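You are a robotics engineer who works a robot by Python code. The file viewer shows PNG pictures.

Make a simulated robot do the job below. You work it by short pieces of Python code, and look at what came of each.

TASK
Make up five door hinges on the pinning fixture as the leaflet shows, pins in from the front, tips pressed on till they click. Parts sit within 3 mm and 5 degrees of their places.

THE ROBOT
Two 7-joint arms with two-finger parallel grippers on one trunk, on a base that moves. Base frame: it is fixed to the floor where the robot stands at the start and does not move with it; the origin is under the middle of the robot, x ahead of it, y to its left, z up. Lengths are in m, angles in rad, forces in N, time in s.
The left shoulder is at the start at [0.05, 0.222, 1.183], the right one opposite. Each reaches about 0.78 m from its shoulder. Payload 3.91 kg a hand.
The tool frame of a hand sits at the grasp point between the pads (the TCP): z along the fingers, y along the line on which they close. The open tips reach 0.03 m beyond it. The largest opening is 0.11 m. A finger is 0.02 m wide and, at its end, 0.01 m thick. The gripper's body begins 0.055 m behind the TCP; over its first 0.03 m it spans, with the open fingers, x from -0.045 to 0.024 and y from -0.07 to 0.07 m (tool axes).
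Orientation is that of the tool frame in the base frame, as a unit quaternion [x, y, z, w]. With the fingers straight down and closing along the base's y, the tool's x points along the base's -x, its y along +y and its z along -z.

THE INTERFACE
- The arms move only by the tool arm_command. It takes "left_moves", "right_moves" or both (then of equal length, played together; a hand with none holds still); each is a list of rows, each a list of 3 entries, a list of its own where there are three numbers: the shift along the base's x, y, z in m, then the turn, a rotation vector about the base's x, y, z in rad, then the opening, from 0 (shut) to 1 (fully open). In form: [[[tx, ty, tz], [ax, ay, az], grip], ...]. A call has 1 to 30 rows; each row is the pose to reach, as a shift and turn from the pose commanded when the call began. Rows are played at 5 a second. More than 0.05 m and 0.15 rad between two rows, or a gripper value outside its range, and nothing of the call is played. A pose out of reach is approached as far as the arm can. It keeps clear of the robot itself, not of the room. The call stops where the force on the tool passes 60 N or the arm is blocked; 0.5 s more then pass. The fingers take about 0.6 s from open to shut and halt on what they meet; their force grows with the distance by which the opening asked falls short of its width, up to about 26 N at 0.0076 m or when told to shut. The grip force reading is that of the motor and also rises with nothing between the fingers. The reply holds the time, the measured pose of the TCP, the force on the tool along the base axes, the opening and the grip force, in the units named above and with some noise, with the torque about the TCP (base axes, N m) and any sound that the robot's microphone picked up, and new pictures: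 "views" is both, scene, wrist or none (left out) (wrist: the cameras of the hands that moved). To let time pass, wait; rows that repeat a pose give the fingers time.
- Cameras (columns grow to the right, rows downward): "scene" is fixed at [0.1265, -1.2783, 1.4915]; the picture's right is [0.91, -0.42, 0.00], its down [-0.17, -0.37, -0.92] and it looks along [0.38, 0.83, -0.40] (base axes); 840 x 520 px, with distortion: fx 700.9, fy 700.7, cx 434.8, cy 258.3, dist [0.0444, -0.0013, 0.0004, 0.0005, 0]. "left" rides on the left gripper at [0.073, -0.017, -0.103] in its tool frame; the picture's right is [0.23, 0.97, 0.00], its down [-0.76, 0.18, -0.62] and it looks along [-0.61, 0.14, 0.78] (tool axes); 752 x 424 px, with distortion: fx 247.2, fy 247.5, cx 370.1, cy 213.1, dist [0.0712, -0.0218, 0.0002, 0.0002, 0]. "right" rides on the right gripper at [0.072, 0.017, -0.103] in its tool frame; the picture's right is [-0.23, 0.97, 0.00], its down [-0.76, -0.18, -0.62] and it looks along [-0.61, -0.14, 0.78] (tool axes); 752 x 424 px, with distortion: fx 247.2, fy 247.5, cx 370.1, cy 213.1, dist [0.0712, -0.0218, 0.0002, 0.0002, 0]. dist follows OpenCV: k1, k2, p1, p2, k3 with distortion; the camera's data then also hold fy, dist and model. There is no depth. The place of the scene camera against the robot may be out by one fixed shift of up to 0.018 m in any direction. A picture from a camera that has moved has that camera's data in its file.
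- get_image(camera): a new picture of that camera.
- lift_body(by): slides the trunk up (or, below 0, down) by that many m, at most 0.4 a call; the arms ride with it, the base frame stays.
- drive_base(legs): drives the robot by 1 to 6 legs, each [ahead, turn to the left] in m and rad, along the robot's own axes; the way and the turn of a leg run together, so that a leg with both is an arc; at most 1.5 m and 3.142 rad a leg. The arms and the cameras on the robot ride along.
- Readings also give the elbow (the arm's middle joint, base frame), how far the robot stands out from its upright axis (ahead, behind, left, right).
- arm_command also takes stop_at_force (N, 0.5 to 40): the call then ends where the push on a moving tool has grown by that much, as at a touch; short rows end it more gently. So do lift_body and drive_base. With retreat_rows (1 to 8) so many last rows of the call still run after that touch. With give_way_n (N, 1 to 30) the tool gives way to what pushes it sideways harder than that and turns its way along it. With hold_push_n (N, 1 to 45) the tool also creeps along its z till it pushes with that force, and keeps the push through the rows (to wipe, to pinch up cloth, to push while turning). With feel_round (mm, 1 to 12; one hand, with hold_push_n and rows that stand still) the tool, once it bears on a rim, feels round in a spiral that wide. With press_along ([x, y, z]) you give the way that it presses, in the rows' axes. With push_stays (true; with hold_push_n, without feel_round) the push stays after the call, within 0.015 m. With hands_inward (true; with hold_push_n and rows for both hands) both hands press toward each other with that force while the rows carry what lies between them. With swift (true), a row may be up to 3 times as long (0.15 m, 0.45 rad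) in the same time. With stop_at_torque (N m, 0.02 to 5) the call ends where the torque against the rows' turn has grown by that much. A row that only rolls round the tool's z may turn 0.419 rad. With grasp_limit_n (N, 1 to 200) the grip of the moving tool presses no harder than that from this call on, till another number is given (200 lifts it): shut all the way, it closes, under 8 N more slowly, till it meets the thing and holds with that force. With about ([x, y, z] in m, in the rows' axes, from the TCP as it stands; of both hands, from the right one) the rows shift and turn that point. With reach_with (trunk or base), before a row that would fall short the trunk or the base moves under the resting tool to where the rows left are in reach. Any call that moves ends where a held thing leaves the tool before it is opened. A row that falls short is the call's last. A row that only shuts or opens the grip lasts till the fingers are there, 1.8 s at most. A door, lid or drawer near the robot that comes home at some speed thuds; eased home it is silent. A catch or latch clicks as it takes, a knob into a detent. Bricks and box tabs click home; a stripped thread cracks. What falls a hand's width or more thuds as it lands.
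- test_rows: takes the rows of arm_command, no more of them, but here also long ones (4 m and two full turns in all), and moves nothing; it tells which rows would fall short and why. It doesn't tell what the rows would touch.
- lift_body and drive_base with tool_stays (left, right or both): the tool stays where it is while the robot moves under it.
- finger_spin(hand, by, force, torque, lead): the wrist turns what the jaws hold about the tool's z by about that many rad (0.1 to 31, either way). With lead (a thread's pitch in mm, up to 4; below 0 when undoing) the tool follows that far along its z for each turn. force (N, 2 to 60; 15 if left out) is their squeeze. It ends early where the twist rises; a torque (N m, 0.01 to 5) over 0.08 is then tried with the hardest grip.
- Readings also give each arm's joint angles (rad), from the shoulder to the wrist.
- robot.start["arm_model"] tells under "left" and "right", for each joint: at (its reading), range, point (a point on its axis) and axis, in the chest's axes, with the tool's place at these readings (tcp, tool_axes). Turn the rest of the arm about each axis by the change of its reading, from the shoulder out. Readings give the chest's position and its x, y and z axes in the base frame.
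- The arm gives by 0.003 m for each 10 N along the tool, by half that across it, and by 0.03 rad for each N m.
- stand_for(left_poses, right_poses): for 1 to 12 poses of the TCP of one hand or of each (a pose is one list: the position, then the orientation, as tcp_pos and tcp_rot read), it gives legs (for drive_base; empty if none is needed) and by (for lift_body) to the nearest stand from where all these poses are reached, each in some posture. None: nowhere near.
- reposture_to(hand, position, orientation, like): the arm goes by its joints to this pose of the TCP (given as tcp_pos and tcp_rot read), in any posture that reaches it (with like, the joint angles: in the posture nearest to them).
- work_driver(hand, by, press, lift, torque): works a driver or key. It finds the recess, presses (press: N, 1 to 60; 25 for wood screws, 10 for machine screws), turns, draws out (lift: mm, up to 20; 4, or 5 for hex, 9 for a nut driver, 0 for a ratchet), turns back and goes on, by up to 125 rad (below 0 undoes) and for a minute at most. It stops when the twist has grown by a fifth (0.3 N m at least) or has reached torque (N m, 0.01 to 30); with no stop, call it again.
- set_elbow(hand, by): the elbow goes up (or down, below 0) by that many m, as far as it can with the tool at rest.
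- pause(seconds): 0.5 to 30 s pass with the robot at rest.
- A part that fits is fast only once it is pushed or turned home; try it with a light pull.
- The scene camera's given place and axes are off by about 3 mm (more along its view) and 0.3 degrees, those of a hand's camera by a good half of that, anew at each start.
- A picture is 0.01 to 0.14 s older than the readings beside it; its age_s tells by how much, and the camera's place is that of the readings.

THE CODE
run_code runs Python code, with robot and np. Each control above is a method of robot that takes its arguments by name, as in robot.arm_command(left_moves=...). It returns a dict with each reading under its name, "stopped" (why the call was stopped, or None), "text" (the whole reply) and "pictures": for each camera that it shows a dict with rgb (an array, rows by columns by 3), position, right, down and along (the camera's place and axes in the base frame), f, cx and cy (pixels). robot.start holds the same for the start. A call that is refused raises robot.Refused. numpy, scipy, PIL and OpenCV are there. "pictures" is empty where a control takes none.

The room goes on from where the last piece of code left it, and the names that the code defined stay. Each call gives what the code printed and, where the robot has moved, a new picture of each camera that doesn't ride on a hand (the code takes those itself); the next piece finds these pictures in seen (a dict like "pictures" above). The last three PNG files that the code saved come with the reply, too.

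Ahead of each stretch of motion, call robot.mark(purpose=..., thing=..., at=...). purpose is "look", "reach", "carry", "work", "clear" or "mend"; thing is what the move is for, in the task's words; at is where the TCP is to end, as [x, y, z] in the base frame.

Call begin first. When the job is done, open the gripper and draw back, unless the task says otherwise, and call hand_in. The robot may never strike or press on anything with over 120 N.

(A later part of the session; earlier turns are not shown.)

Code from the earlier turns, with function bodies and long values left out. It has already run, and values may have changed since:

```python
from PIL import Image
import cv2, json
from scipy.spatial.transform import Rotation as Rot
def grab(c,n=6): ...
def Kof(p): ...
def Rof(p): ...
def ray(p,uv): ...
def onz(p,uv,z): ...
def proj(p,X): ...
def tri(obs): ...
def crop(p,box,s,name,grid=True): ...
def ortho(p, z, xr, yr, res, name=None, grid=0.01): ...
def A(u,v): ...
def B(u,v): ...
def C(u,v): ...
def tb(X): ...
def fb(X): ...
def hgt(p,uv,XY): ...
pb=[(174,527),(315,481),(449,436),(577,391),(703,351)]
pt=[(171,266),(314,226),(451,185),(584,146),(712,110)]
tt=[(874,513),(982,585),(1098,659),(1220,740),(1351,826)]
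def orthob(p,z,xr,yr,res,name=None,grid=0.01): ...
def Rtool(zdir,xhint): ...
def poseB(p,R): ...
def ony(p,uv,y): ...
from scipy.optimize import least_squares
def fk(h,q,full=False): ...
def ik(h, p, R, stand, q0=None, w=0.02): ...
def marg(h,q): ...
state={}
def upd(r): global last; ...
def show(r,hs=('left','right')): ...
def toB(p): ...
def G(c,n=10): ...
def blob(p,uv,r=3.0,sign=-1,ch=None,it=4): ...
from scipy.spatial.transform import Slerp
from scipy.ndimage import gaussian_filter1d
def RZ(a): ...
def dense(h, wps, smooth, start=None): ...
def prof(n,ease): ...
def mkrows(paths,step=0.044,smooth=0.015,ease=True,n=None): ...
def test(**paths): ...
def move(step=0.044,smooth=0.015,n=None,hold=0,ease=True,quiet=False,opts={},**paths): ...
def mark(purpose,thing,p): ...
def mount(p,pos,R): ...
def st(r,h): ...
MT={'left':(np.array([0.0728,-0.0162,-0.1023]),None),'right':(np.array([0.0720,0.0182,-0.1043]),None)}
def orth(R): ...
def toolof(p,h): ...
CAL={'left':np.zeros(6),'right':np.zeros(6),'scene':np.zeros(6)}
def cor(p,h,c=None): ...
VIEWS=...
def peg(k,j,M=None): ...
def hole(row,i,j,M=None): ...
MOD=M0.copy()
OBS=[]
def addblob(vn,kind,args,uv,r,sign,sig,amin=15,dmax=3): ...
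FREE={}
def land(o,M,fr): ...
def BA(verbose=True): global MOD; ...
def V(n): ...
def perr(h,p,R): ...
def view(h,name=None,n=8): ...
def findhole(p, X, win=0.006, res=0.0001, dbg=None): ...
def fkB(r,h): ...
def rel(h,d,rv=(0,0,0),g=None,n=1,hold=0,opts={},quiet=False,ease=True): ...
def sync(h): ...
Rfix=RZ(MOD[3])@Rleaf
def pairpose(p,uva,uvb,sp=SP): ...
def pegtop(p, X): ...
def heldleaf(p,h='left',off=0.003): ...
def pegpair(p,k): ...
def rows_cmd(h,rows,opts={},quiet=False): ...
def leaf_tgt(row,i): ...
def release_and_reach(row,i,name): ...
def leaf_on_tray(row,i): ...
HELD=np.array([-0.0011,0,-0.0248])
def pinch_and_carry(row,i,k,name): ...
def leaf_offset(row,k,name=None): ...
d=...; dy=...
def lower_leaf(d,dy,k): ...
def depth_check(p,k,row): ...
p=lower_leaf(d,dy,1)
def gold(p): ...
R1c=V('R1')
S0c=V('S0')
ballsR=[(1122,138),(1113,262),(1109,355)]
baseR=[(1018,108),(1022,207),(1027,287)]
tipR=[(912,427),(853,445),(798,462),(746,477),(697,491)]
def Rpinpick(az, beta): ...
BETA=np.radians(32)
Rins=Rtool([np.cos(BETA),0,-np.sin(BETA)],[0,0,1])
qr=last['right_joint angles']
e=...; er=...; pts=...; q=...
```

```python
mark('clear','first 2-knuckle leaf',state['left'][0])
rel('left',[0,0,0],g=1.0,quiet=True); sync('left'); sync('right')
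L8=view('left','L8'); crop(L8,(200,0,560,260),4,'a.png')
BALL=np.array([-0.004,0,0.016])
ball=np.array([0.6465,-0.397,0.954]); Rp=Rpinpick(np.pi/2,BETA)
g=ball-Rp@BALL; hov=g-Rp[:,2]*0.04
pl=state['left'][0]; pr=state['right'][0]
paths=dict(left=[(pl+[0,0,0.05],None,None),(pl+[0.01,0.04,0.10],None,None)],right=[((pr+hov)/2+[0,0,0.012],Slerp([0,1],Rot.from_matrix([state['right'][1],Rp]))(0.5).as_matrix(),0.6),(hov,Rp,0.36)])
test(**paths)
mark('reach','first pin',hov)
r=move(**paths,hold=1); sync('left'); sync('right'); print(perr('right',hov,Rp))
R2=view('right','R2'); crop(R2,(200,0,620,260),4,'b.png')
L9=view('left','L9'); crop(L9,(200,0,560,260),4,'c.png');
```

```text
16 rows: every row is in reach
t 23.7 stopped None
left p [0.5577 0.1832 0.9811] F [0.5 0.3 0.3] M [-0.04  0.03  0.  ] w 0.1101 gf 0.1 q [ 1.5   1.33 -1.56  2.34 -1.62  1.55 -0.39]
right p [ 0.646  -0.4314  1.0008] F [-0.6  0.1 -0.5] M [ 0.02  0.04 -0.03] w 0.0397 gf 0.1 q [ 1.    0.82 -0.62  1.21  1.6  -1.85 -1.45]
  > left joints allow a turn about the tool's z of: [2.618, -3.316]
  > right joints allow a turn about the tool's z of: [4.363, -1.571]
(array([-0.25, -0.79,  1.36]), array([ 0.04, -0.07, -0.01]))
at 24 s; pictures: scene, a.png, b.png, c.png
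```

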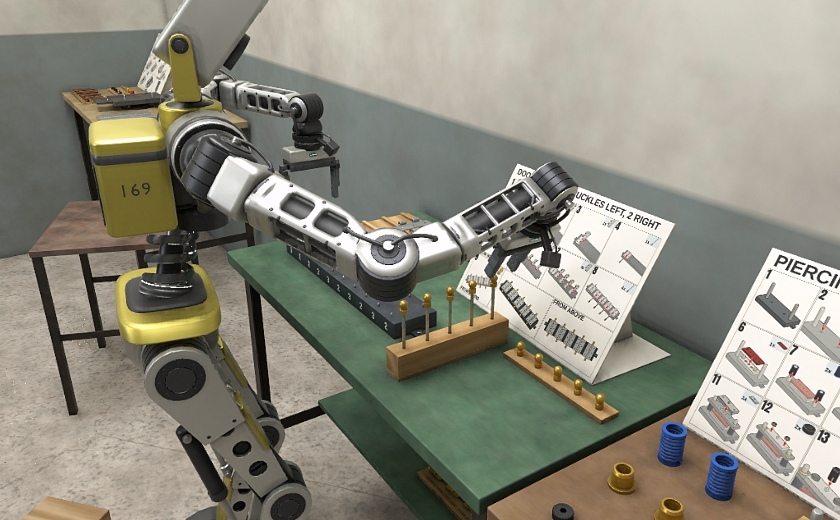

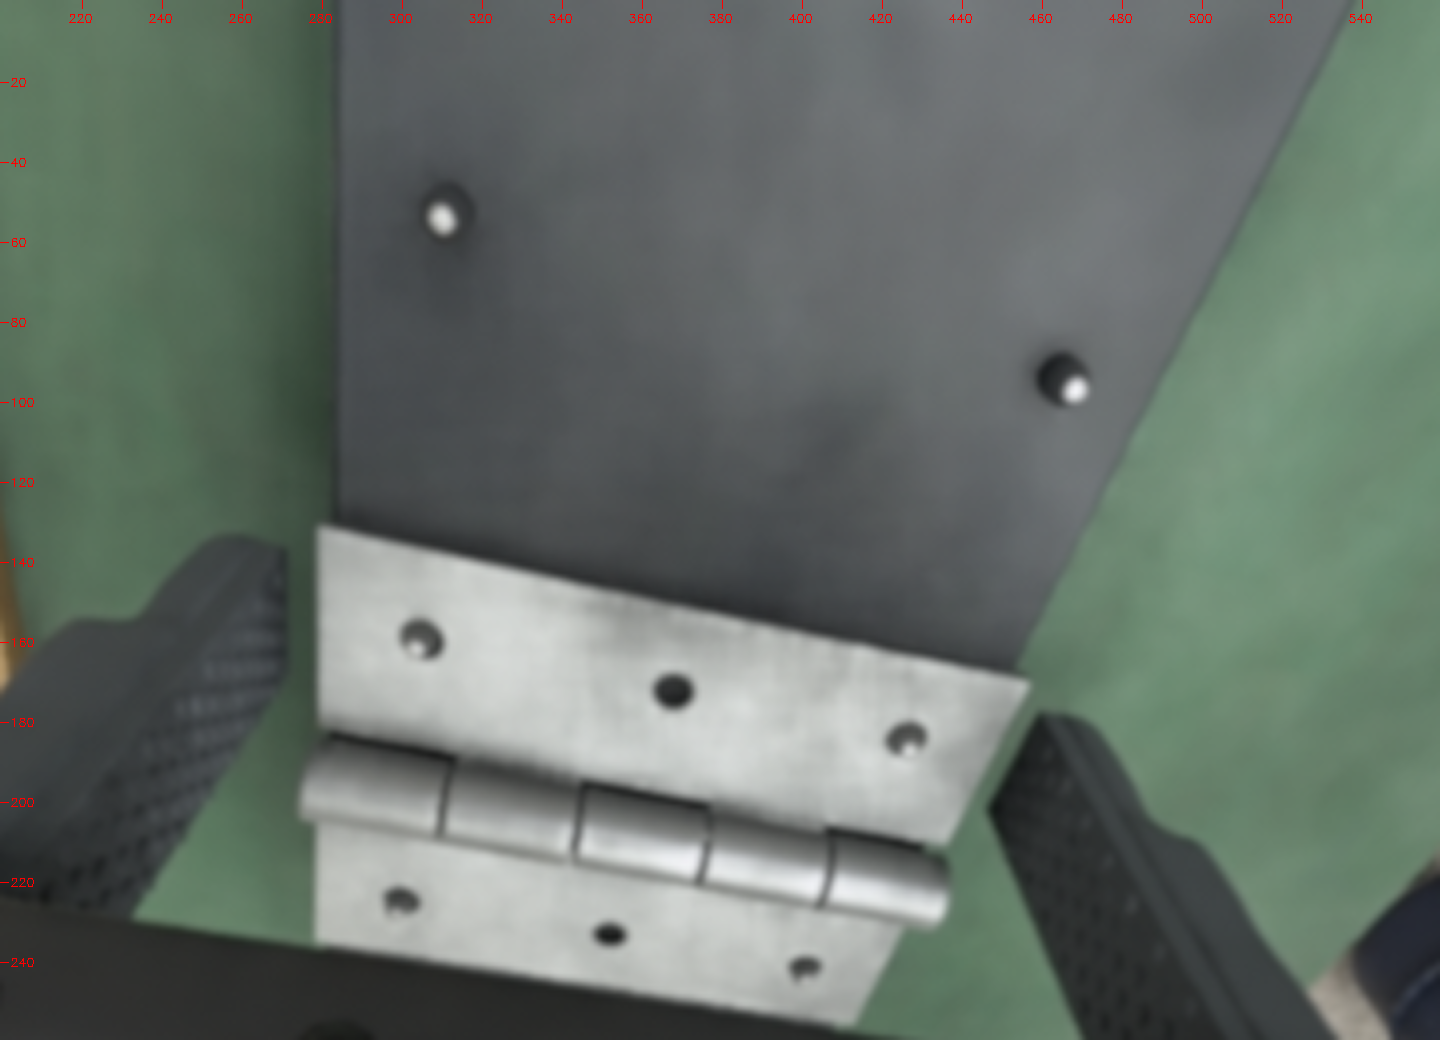

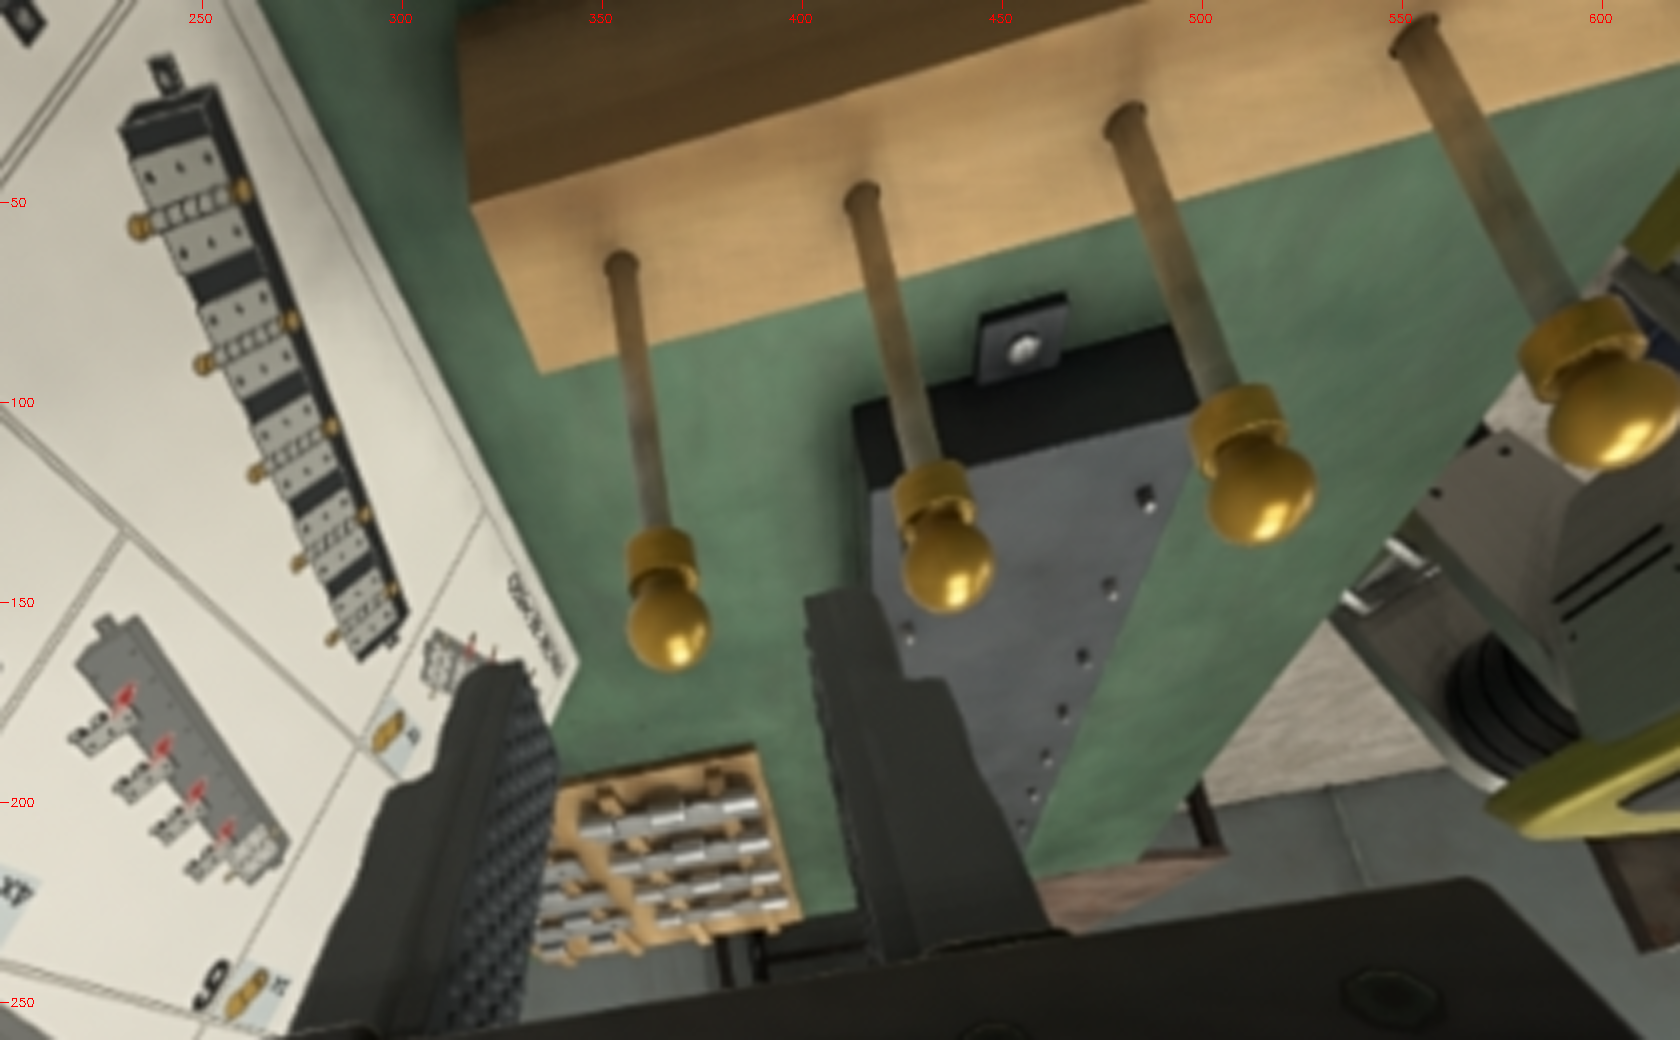

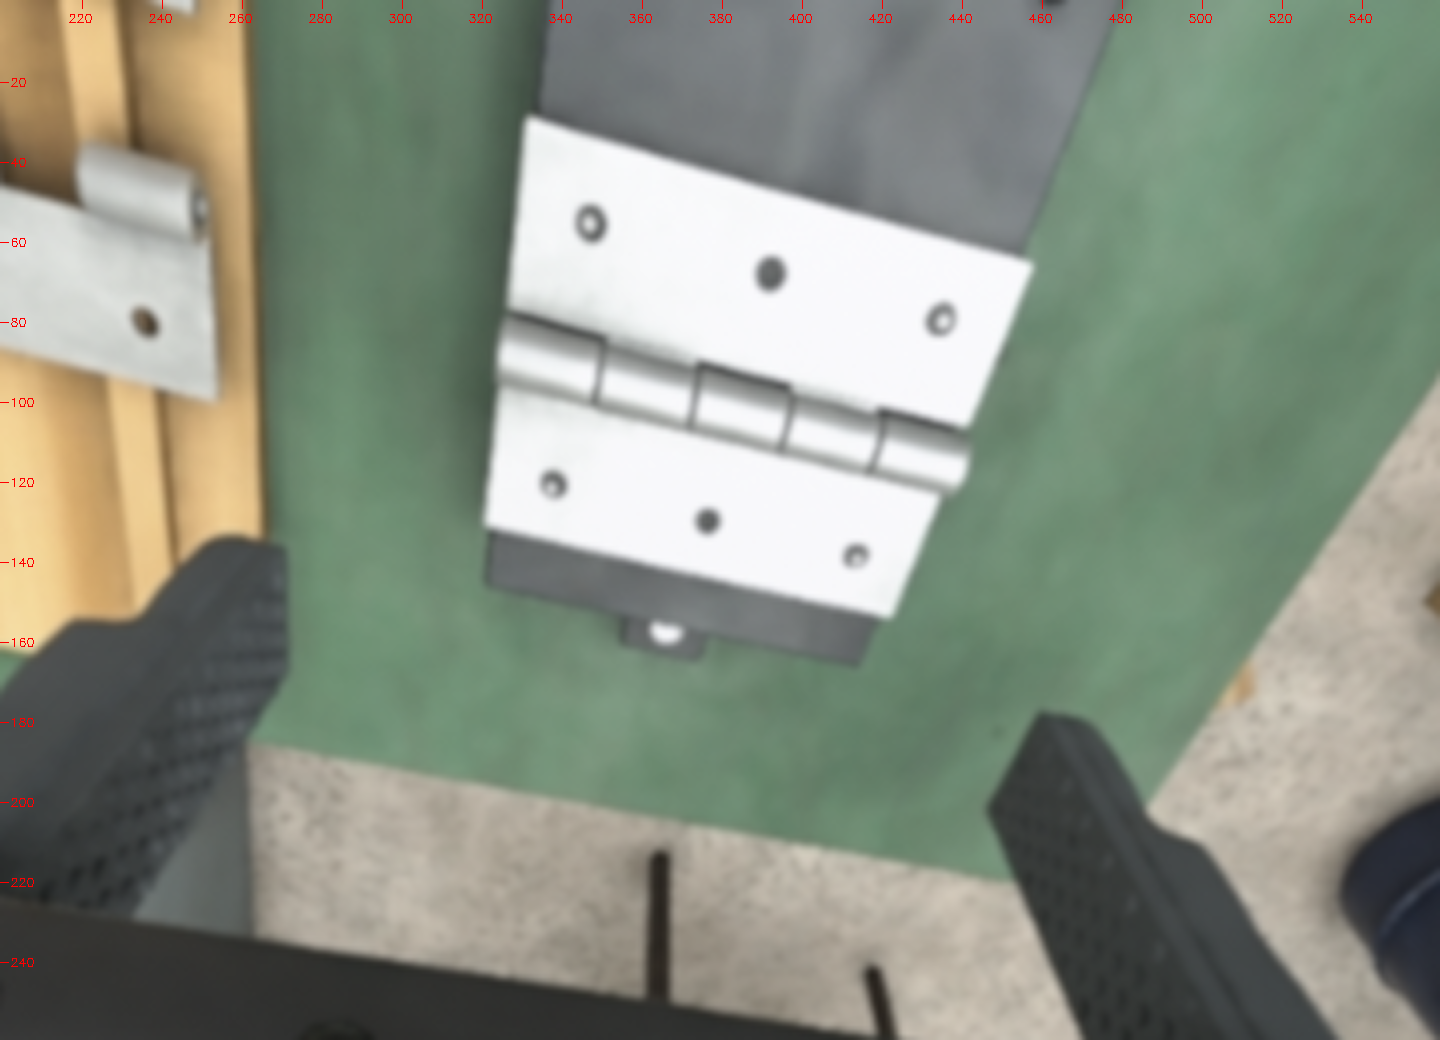

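```python
from scipy.ndimage import map_coordinates
def chan(p,w): return p['rgb'].astype(float)@np.array(w,float)
def edges(img,uv,nrm,rng=3.0,sign=0,minm=4):
    t=np.arange(-rng,rng+.01,0.125); P_=uv[:,None,:]+t[None,:,None]*nrm[:,None,:]
    if img.ndim==2: img=img[...,None]
    gs=[]
    for c in range(img.shape[2]):
        v=map_coordinates(img[...,c],[P_[...,1],P_[...,0]],order=3,mode='nearest')
        gs.append(np.gradient(gaussian_filter1d(v,3,axis=1),t,axis=1))
    g=np.sqrt(np.sum(np.square(gs),0)) if sign==0 else sign*gs[0]
    out=[];ok=[]
    for i in range(len(uv)):
        j=g[i].argmax(); w=np.clip(g[i]-0.6*g[i,j],0,None)
        a=j
        while a>0 and w[a-1]>0: a-=1
        b=j
        while b<len(t)-1 and w[b+1]>0: b+=1
        tt_=(w[a:b+1]*t[a:b+1]).sum()/(w[a:b+1].sum()+1e-9)
        out.append(uv[i]+tt_*nrm[i]); ok.append(g[i,j]>minm and 0<j<len(t)-1)
    return np.array(out),np.array(ok)
def fitball(p,X,rad,axis=None,excl=55,rng=3.0,dbg=None,keep=None,img=None):
    # axis: direction from the ball toward its collar (that part of the outline is left out)
    img=p['rgb'].astype(float) if img is None else img
    d=X-p['position']; D=np.linalg.norm(d); d/=D; al=np.arcsin(rad/D)
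    for it in range(3):
        e1=np.array(axis if axis is not None else [0,0,-1.]); e1=e1-d*(e1@d); e1/=np.linalg.norm(e1); e2=np.cross(d,e1)
        th=np.radians(np.arange(excl,360-excl+1,6.))
        if keep is not None: th=th[keep(np.degrees(th))]
        cir=lambda a: proj(p,p['position']+d*np.cos(a)+np.sin(a)*(np.cos(th)[:,None]*e1+np.sin(th)[:,None]*e2))
        uv=cir(al); n=cir(al*1.05)-uv; n/=np.linalg.norm(n,axis=1)[:,None]
        E,ok=edges(img,uv,n,rng if it==0 else 2.0); rs=ray(p,E[ok])
        def f(x):
            dd=d+x[0]*e1+x[1]*e2; dd/=np.linalg.norm(dd); return (np.arccos(np.clip(rs@dd,-1,1))-x[2])*p['f']
        s=least_squares(f,[0,0,al],loss='cauchy',f_scale=0.3,x_scale=1e-3); res=f(s.x)
        d=d+s.x[0]*e1+s.x[1]*e2; d/=np.linalg.norm(d); al=s.x[2]
    if dbg is not None: dbg+=list(E[ok])
    return proj(p,p['position']+d)[0],al,float(np.median(np.abs(res))),d
def mark_pts(im,box,s,pts,col=(255,0,0),r=1):
    for u,v in pts: cv2.circle(im,(int((u-box[0]+.5)*s),int((v-box[1]+.5)*s)),r,col,-1)
    return im
PINS=[np.array([0.4545+0.048*i,-0.3975,0.954]) for i in range(5)]
dbg=[]; fits={}
for i in range(5):
    ob=[]
    for vn in ('S0','R1','R2'):
        if (vn=='R1' and i>1) or (vn=='R2' and i<1): continue
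        p=V(vn); uv,al,res,d=fitball(p,PINS[i],0.0072,dbg=dbg if vn=='R2' else None,excl=70 if vn!='S0' else 50,rng=4 if vn!='S0' else 2); ob.append((p,uv)); fits[vn,i]=(uv,al,res)
    X,e=tri(ob); print(i,X,e,[(vn,round(np.sin(fits[vn,i][1])*np.linalg.norm(X-V(vn)['position'])*1000,2),round(fits[vn,i][2],2)) for vn in ('S0','R1','R2') if (vn,i) in fits])
box=(340,80,640,180); Image.fromarray(mark_pts(crop(R2,box,5,None),box,5,dbg)).save('a.png')
```

```text
0 [ 0.455  -0.3982  0.9556] [array([-0.2,  0. ]), array([-0.2,  0.5])] [('S0', np.float64(6.36), 0.09), ('R1', np.float64(7.09), 0.06)]
1 [ 0.5036 -0.3965  0.9528] [array([ 0.1, -0.1]), array([ 0.2, -0.3]), array([ 0.1, -0.3])] [('S0', np.float64(6.72), 0.26), ('R1', np.float64(7.12), 0.07), ('R2', np.float64(7.43), 0.2)]
2 [ 0.5526 -0.3942  0.9516] [array([-0.1, -0.3]), array([-0.1, -1. ])] [('S0', np.float64(6.51), 0.2), ('R2', np.float64(6.55), 0.16)]
3 [ 0.6015 -0.3936  0.9508] [array([-0.1, -0.2]), array([-0.1, -0.5])] [('S0', np.float64(7.07), 0.19), ('R2', np.float64(7.12), 0.14)]
4 [ 0.6514 -0.391   0.9498] [array([-0.1, -0.1]), array([-0.1, -0.4])] [('S0', np.float64(7.3), 0.12), ('R2', np.float64(7.03), 0.14)]
at 24 s; pictures: a.png
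```

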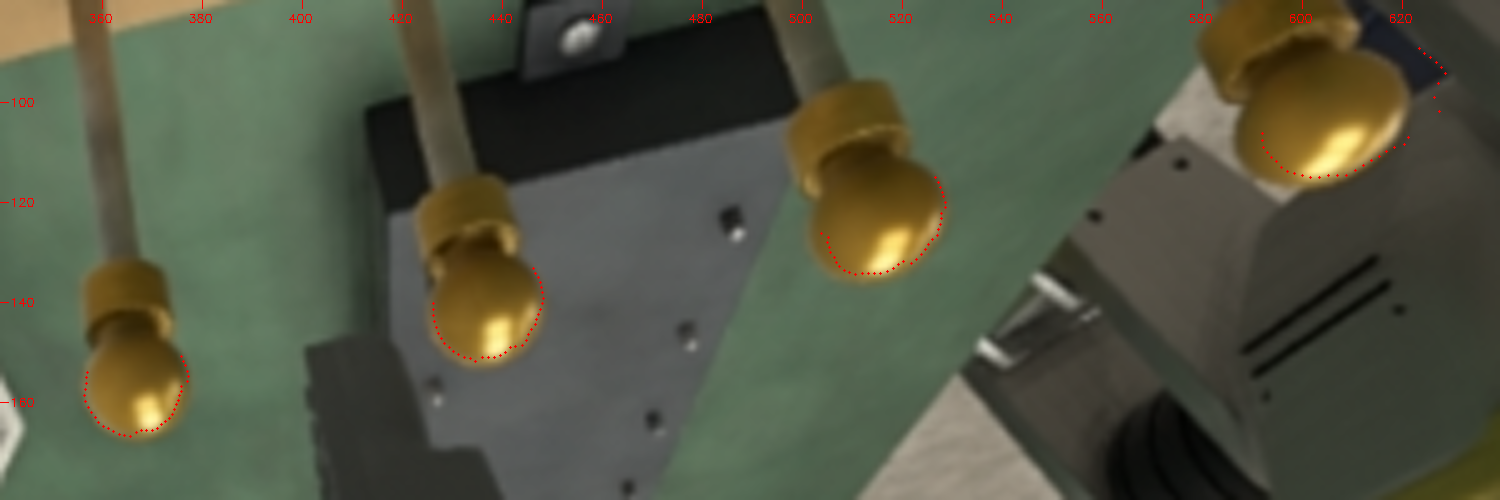

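```python
def goldimg(p):
    c=p['rgb'].astype(float); return np.minimum(250*(c[...,0]-c[...,2])/(c.sum(2)+20),75)
def fitball(p,X,rad,axis=None,excl=55,rng=3.0,dbg=None,keep=None,fixrad=False):
    img=goldimg(p)
    d=X-p['position']; D=np.linalg.norm(d); d/=D; al=np.arcsin(rad/D)
    for it in range(4):
        e1=np.array(axis if axis is not None else [0,0,-1.]); e1=e1-d*(e1@d); e1/=np.linalg.norm(e1); e2=np.cross(d,e1)
        th=np.radians(np.arange(excl,360-excl+1,6.))
        if keep is not None: th=th[keep(np.degrees(th))]
        cir=lambda a: proj(p,p['position']+d*np.cos(a)+np.sin(a)*(np.cos(th)[:,None]*e1+np.sin(th)[:,None]*e2))
        uv=cir(al); n=cir(al*1.05)-uv; n/=np.linalg.norm(n,axis=1)[:,None]
        E,ok=edges(img,uv,n,rng if it<2 else 2.0,sign=-1); rs=ray(p,E[ok])
        def f(x):
            dd=d+x[0]*e1+x[1]*e2; dd/=np.linalg.norm(dd); return (np.arccos(np.clip(rs@dd,-1,1))-(al if fixrad else x[2]))*p['f']
        s=least_squares(f,[0,0,al],loss='cauchy',f_scale=0.3 if it else 1.0,x_scale=1e-3); res=f(s.x)
        d=d+s.x[0]*e1+s.x[1]*e2; d/=np.linalg.norm(d); al=al if fixrad else s.x[2]
    if dbg is not None: dbg+=list(E[ok])
    return proj(p,p['position']+d)[0],al,float(np.median(np.abs(res))),d
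dbg=[]; fits={}
init={('R2',4):(367,156.5),('R2',3):(437,141.5),('R2',2):(515,123),('R2',1):(604,103)}
for i in range(5):
    ob=[]
    for vn in ('S0','R1','R2'):
        if (vn=='R1' and i>1) or (vn=='R2' and i<1): continue
        p=V(vn); X0=PINS[i]
        if (vn,i) in init: X0=p['position']+ray(p,init[vn,i])[0]*np.linalg.norm(X0-p['position'])
        uv,al,res,d=fitball(p,X0,0.0074,dbg=dbg if vn=='R2' else None,excl=70 if vn!='S0' else 50,rng=3 if vn!='S0' else 2); ob.append((p,uv)); fits[vn,i]=(uv,al,res)
    X,e=tri(ob); print(i,X,e,[(vn,float(round(np.sin(fits[vn,i][1])*np.linalg.norm(PINS[i]-V(vn)['position'])*1000,2)),round(fits[vn,i][2],2)) for vn in ('S0','R1','R2') if (vn,i) in fits])
box=(340,80,640,180); Image.fromarray(mark_pts(crop(R2,box,5,None),box,5,dbg)).save('a.png')
for i in range(1,5): print('R2 on z=.954',onz(R2,fits['R2',i][0],0.954))
for i,uv in zip((4,3,2,1),[(621,268),(862,199),(1125,121),(1414,41)]): print('foot',onz(R2,(200+uv[0]/4-.5,uv[1]/4-.5),0.870))
for k,j in [(9,-1),(8,-1),(7,-1),(6,-1),(8,1)]: print(k,j,proj(R2,peg(k,j)),blob(R2,proj(R2,peg(k,j))[0]+[-1,1],2,1))
```

```text
0 [ 0.4539 -0.3984  0.9563] [array([ 0.2, -0. ]), array([ 0.3, -0.6])] [('S0', 7.16, 0.14), ('R1', 7.03, 0.03)]
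1 [ 0.5043 -0.3952  0.9531] [array([0.3, 0.3]), array([ 2.2, -0. ]), array([ 1.6, -1.4])] [('S0', 7.22, 0.11), ('R1', 6.95, 0.03), ('R2', 7.34, 0.18)]
2 [ 0.5529 -0.3933  0.9523] [array([-0., -0.]), array([-0. , -0.1])] [('S0', 7.05, 0.12), ('R2', 7.02, 0.11)]
3 [ 0.6014 -0.3929  0.9519] [array([-0. , -0.1]), array([-0.1, -0.3])] [('S0', 6.89, 0.12), ('R2', 6.92, 0.15)]
4 [ 0.6505 -0.3917  0.9508] [array([-0.1, -0.3]), array([-0.2, -0.7])] [('S0', 6.85, 0.12), ('R2', 6.88, 0.11)]
R2 on z=.954 [[ 0.5057 -0.3955  0.954 ]]
R2 on z=.954 [[ 0.5542 -0.3958  0.954 ]]
R2 on z=.954 [[ 0.602  -0.3958  0.954 ]]
R2 on z=.954 [[ 0.6499 -0.3958  0.954 ]]
foot [[ 0.6501 -0.3955  0.87  ]]
foot [[ 0.6021 -0.3957  0.87  ]]
foot [[ 0.5542 -0.3959  0.87  ]]
foot [[ 0.506 -0.395  0.87 ]]
9 -1 [[489.1243 125.472 ]] (array([487.0155, 126.5219]), np.float64(0.9619872958193443), np.float64(106.31151865061648))
8 -1 [[479.8751 148.1273]] (array([477.8934, 148.7591]), np.float64(0.840481063109032), np.float64(61.430007180368655))
7 -1 [[472.858 165.422]] (array([467.8454, 168.7047]), np.float64(4.46716263282233), np.float64(150.18881171939444))
6 -1 [[467.3556 179.0634]] (array([466.2269, 179.9904]), np.float64(0.7670978122917901), np.float64(27.200413889952557))
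8 1 [[428.6859 159.0884]] (array([426.9927, 159.7604]), np.float64(0.8477779627991957), np.float64(54.067179661259665))
at 24 s; pictures: a.png
```

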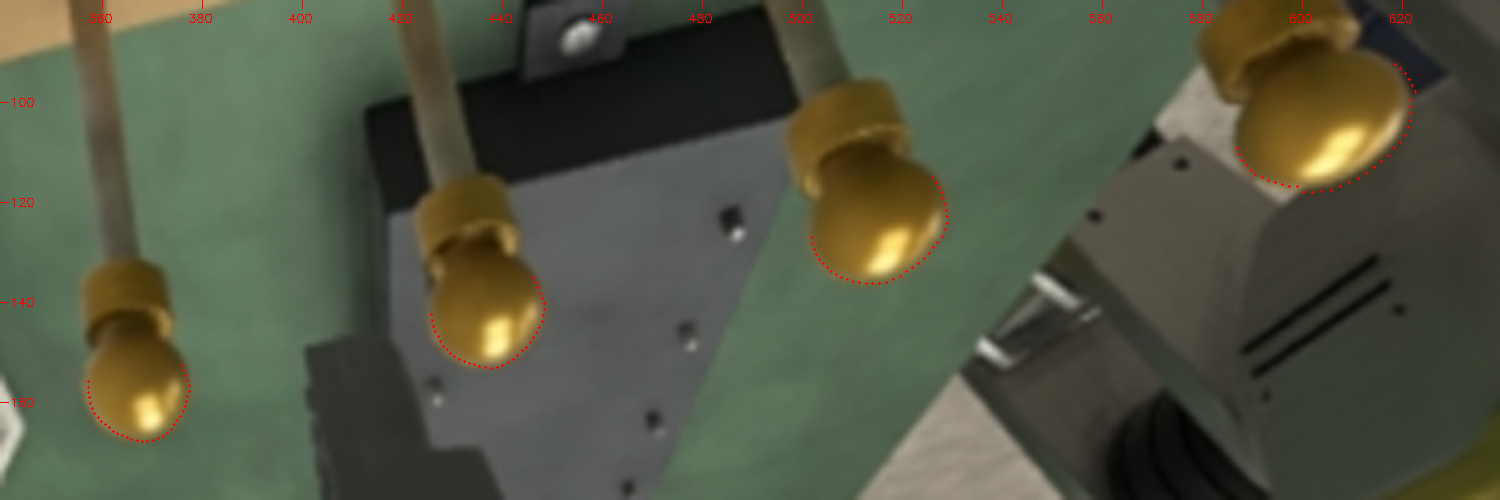

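```python
def camtool(h,c=None):
    p=dict(VIEWS['L2' if h=='left' else 'R1'][0]); t,Rm=MT[h]; p['position']=t.copy(); p['right'],p['down'],p['along']=Rm.T
    return cor(p,h,c)
def fused(p,h):
    pos,R=state[h]; t,Rm=MT[h]; q=dict(p); q['position']=pos+R@t; q['right'],q['down'],q['along']=(R@Rm).T; return q
def view(h,name=None,n=8):
    p=fused(G(h,n),h)
    if name: VIEWS[name]=(p,h)
    return cor(p,h)
VIEWS['R2']=(fused(VIEWS['R2'][0],'right'),'right'); VIEWS['L9']=(fused(VIEWS['L9'][0],'left'),'left')
TOBS=[('left',(0.01,-0.055),(271.3,136.2)),('left',(-0.01,-0.055),(271.4,167.5)),('left',(0.01,0.055),(459.0,176.3)),('left',(-0.01,0.055),(446.3,201.0)),
      ('right',(0.01,0.055),(464.6,134.0)),('right',(-0.01,0.055),(464.6,166.5)),('right',(0.01,-0.055),(274.8,175.4)),('right',(-0.01,-0.055),(289.3,200.6)),
      ('right',(0.01,0.01985),(400.3,148.7)),('right',(0.01,-0.01985),(330.0,164.3)),('right',(-0.01,-0.01985),(339.3,190.0))]
HOBS=[('left',np.array([365.9189, 181.9638]),0.127)]  # (hand, pixel, depth): points known to lie midway between the pads
OBS[:]=[o for o in OBS if o[1]!='tool']
for (vn,i),(uv,al,res) in fits.items(): OBS.append((vn,'pin',(i,),uv,0.3))
for (k,j),uv in {(9,-1):(487.0,126.5),(8,-1):(477.9,148.76),(6,-1):(466.2,180.0),(8,1):(427.0,159.76)}.items(): OBS.append(('R2','peg',(k,j),np.array(uv),0.3))
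for vn,k in (('L5',1),('L6',1),('L7',2),('L8',2)):
    for j in (-1,1): OBS.append((vn,'peg',(k,j),pegtop(V(vn),peg(k,j))[0],0.2))
MOD=np.r_[MOD[:14],0.456,-0.397,0.954,0.0,0.048, 0.0,0.0]
def pinball(i,M=None):
    M=MOD if M is None else M; return M[14:17]+RZ(M[17])@np.array([i*M[18],0,0])
def land(o,M,fr):
    vn,kind,args,uv,sg=o
    return peg(*args,M) if kind=='peg' else hole(*args,M) if kind=='hole' else pinball(*args,M) if kind=='pin' else fr[args]
DV={}
def BA(verbose=True):
    global MOD
    fk_=list(FREE); vs=[v for v in VIEWS if VIEWS[v][1]!='scene' and any(o[0]==v for o in OBS)]; nM=len(MOD)
    by={v:[o for o in OBS if o[0]==v] for v in VIEWS}
    def un(x):
        cal={'left':x[0:6],'right':x[6:12],'scene':x[12:18]}; M=x[18:18+nM]; o=18+nM; fr={k:x[o+3*i:o+3+3*i] for i,k in enumerate(fk_)}
        o+=3*len(fk_); dv={v:x[o+6*i:o+6*i+6] for i,v in enumerate(vs)}
        return cal,M,fr,dv
    def f(x,raw=False):
        cal,M,fr,dv=un(x); res=[]; per={}
        for v,(p,h) in VIEWS.items():
            os_=by[v]
            if not os_: continue
            q=cor(p,h,cal[h]+(dv[v] if v in dv else 0))
            e=proj(q,[land(o,M,fr) for o in os_])-np.array([o[3] for o in os_]); per[v]=e
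            res.append((e/np.array([o[4] for o in os_])[:,None]).ravel())
        ct={h:camtool(h,cal[h]) for h in ('left','right')}
        e=np.array([proj(ct[h],[X[0],X[1]+np.sign(X[1])*M[19],0.03+M[20]])[0]-uv for h,X,uv in TOBS]); per['tool']=e; res.append(e.ravel()/0.6)
        e=[]
        for h,uv,dz in HOBS:
            d=ray(ct[h],uv)[0]; e.append((ct[h]['position']+d*dz/d[2])[1]*1000)
        per['held']=np.array(e); res.append(np.array(e)/0.15)
        if raw: return per
        for h in ('left','right'): res.append(cal[h]/np.array([.0015]*3+[.003]*3))
        res.append(cal['scene']/np.array([.008]*3+[.005]*3))
        for v in dv: res.append(dv[v]/np.array([.0008]*3+[.0015]*3))
        res.append([(M[6]-0.072)/1e-4,(M[4]-0.05)/1e-4,(M[5]-0.1)/1e-4,(M[18]-0.048)/2e-4,M[19]/0.0005,M[20]/0.0007])
        return np.concatenate(res)
    x0=np.r_[CAL['left'],CAL['right'],CAL['scene'],MOD,np.ravel([FREE[k] for k in fk_]),np.ravel([DV.get(v,np.zeros(6)) for v in vs])]
    s=least_squares(f,x0,x_scale=1e-3,loss='soft_l1',f_scale=2,max_nfev=20)
    cal,M,fr,dv=un(s.x); CAL.update(cal); MOD=M.copy(); FREE.update(fr); DV.update(dv)
    sd=np.sqrt(np.diag(np.linalg.inv(s.jac.T@s.jac)))
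    if verbose:
        for i,h in enumerate(CAL): print(h,(CAL[h]*1000).round(2),'+-',(sd[6*i:6*i+6]*1000).round(2))
        print('MOD',(MOD*1000).round(2)); print('sd ',(sd[18:18+nM]*1000).round(2))
        print({v:round(float(np.sqrt((e**2).mean())),2) for v,e in f(s.x,True).items()})
    return f(s.x,True)
e=BA(); print(e['tool'],e['held']); print({k:(v*1000).round(1) for k,v in DV.items()})
R2=V('R2'); print(onz(R2,fits['R2',4][0],MOD[16]),onz(R2,fits['R2',3][0],MOD[16]),pinball(4))
```

```text
left [ 1.08  0.49 -1.83 -1.5   1.02  0.3 ] +- [0.25 0.48 0.69 1.66 1.38 1.19]
right [-0.51 -0.89  0.76 -2.32  0.58  0.  ] +- [0.27 0.48 0.68 1.77 1.41 1.3 ]
scene [ 6.97  5.16 -6.97  5.09 -0.63 -6.08] +- [2.53 2.84 4.06 2.1  1.84 2.79]
MOD [ 547.32  190.06  861.11   -0.25   49.99  100.     72.01  711.08  251.95  838.82   -7.77   68.09  119.91  -18.05  454.77 -396.93  954.68   -1.08   48.06
    1.22    0.35]
sd  [0.35 0.39 0.77 1.25 0.08 0.08 0.08 0.42 0.47 0.85 1.56 0.1  0.22 0.14 0.57 0.47 0.79 3.16 0.12 0.21 0.63]
{'L0': 0.12, 'L1': 0.08, 'L2': 0.07, 'R0': 0.15, 'R1': 0.1, 'S0': 0.13, 'L3': 0.06, 'L5': 0.04, 'L6': 0.02, 'L7': 0.06, 'L8': 0.07, 'R2': 0.17, 'tool': 0.52, 'held': 0.01}
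[[-0.3173 -0.6349]
 [ 0.3171  0.0202]
 [ 0.3467  0.3511]
 [-0.6182  1.2638]
 [-0.0914 -0.1191]
 [-0.5535 -0.3063]
 [ 0.0564 -0.2104]
 [-0.2068  0.511 ]
 [-0.0943 -0.3217]
 [-0.0906 -0.6414]
 [ 0.8058  1.1228]] [0.0091]
{'L0': array([ 0.5,  0.2,  0.3, -0.2,  0.4,  0.4]), 'L1': array([ 0.7,  0.4, -0.5, -0.5,  0.8,  0.5]), 'L2': array([-0. ,  0.2, -0.6,  0.2, -1.3,  0.3]), 'R0': array([-0. ,  0.4, -0.1, -0.9,  0.6,  0.7]), 'R1': array([-0.1,  0.2, -0.2, -0.2, -0. ,  0.1]), 'L3': array([ 0.2, -1. ,  0.6,  0.5,  0.3, -0.6]), 'L5': array([-0.7, -0.6, -0.3,  0.3, -0.6,  0.3]), 'L6': array([ 0.9, -0.1,  0.2,  0. ,  0.4, -0. ]), 'L7': array([ 0.3, -0.8,  0.4,  0.3,  0.5, -0.7]), 'L8': array([-0.5,  0.1, -0.2,  0. ,  0.3, -1. ]), 'R2': array([ 1.1,  0.2,  0.5,  0.2,  0.1, -0.2])}
[[ 0.648  -0.398   0.9547]] [[ 0.6    -0.398   0.9547]] [ 0.647  -0.3971  0.9547]
at 24 s; pictures: none, as the robot has not moved
```

```python
ball=onz(R2,fits['R2',4][0],MOD[16])[0]
g=ball-Rp@BALL
mark('reach','first pin',g)
r=move(right=[(g,Rp,0.30)],step=0.018,hold=1); sync('right'); print(perr('right',g,Rp))
R3=view('right','R3'); dbg=[]
RB=0.007
uv,al,res,d=fitball(R3,state['right'][0]+Rp@BALL,RB,excl=60,dbg=dbg,rng=4)
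uv2,al2,res2,d2=fitball(R3,pinball(3),RB,excl=70,dbg=dbg,rng=4)
X,ya=pairpose(R3,uv2,uv,0.048); Xb=onz(R3,uv,X[2])[0]
def intool(h,X): return state[h][1].T@(np.array(X)-state[h][0])
print('by pair',Xb,intool('right',Xb)*1000,'radius',np.sin(al)*np.linalg.norm(Xb-R3['position']),res,res2)
print('on map z',intool('right',onz(R3,uv,MOD[16])[0])*1000)
box=(280,20,520,230); Image.fromarray(mark_pts(crop(R3,box,6,None),box,6,dbg)).save('a.png')
```

```text
t 24.8 stopped None
right p [ 0.6477 -0.4093  0.9642] F [-0.5  0.6  0.3] M [ 0.03  0.01 -0.01] w 0.0333 gf 0.2 q [ 0.93  0.79 -0.64  1.24  1.57 -1.77 -1.44]
  > right joints allow a turn about the tool's z of: [4.363, -1.571]
(array([ 0.34,  0.56, -1.69]), array([ 0.07, -0.  ,  0.04]))
by pair [ 0.6474 -0.3977  0.9544] [-4.5057  0.9306 14.6966] radius 0.00695799721375667 0.10941917588018524 0.1271144764922543
on map z [-4.1088  1.0175 14.0879]
at 25 s; pictures: scene, a.png
```

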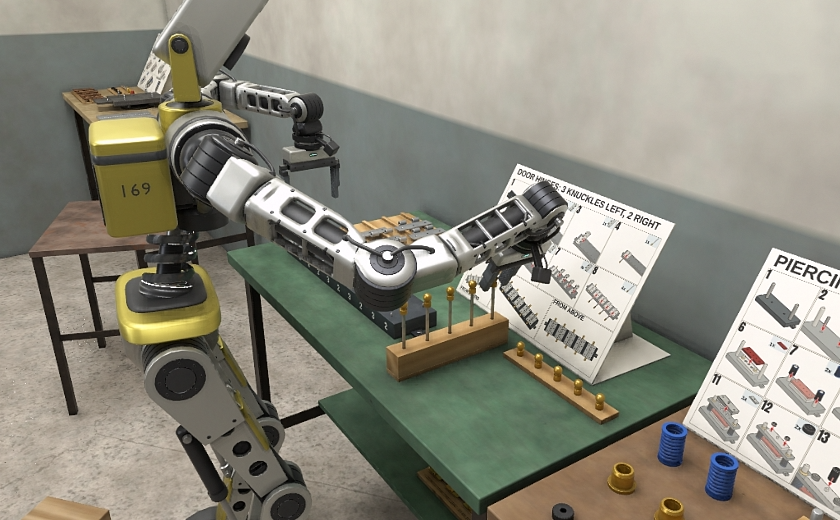

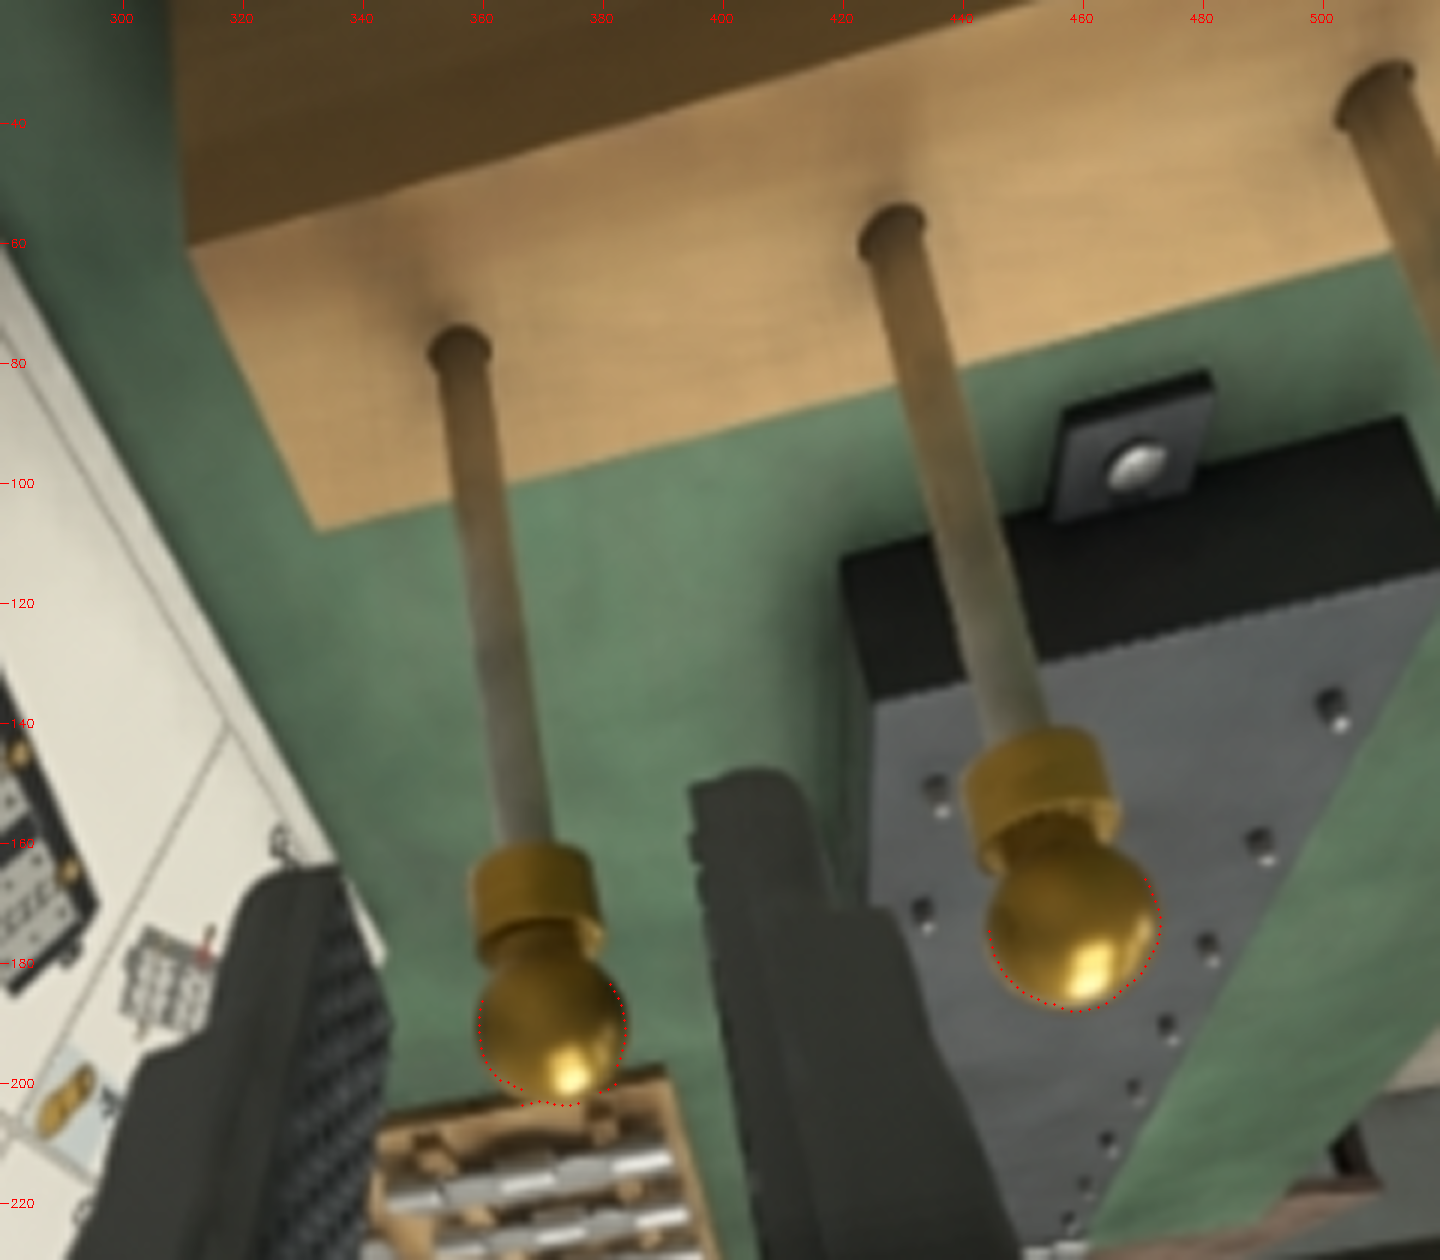

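```python
s=state['right'][1]@(intool('right',Xb)-BALL)
r=rows_cmd('right',[(s,[0,0,0],0.22),(s,[0,0,0],0.0),(s,[0,0,0],0.0)]); sync('right')
R4=view('right','R4'); box=(280,20,520,230); crop(R4,box,4,'a.png')
mark('carry','first pin',state['right'][0]+[0,0,0.07])
r=rel('right',[0,0,0.07],n=5); sync('right')
R5=view('right','R5'); crop(R5,(280,0,520,230),6,'b.png')
S2=view('scene') if False else cor(G('scene'),'scene')
crop(S2,(450,210,570,340),8,'c.png');
```

```text
t 25.7 stopped None
right p [ 0.6468 -0.4092  0.9661] F [ 1.6 -0.6 -0.8] M [ 0.02 -0.07  0.02] w 0.0132 gf 25.9 q [ 0.92  0.8  -0.63  1.25  1.58 -1.77 -1.44]
  > right joints allow a turn about the tool's z of: [4.363, -1.571]
t 27.2 stopped None
right p [ 0.6456 -0.4086  1.0356] F [ 0.2  0.2 -0.8] M [-0.01 -0.04  0.01] w 0.0132 gf 26.3 q [ 1.1   0.85 -0.72  1.28  1.7  -1.84 -1.34]
  > right joints allow a turn about the tool's z of: [4.363, -1.571]
at 27 s; pictures: scene, a.png, b.png, c.png
```

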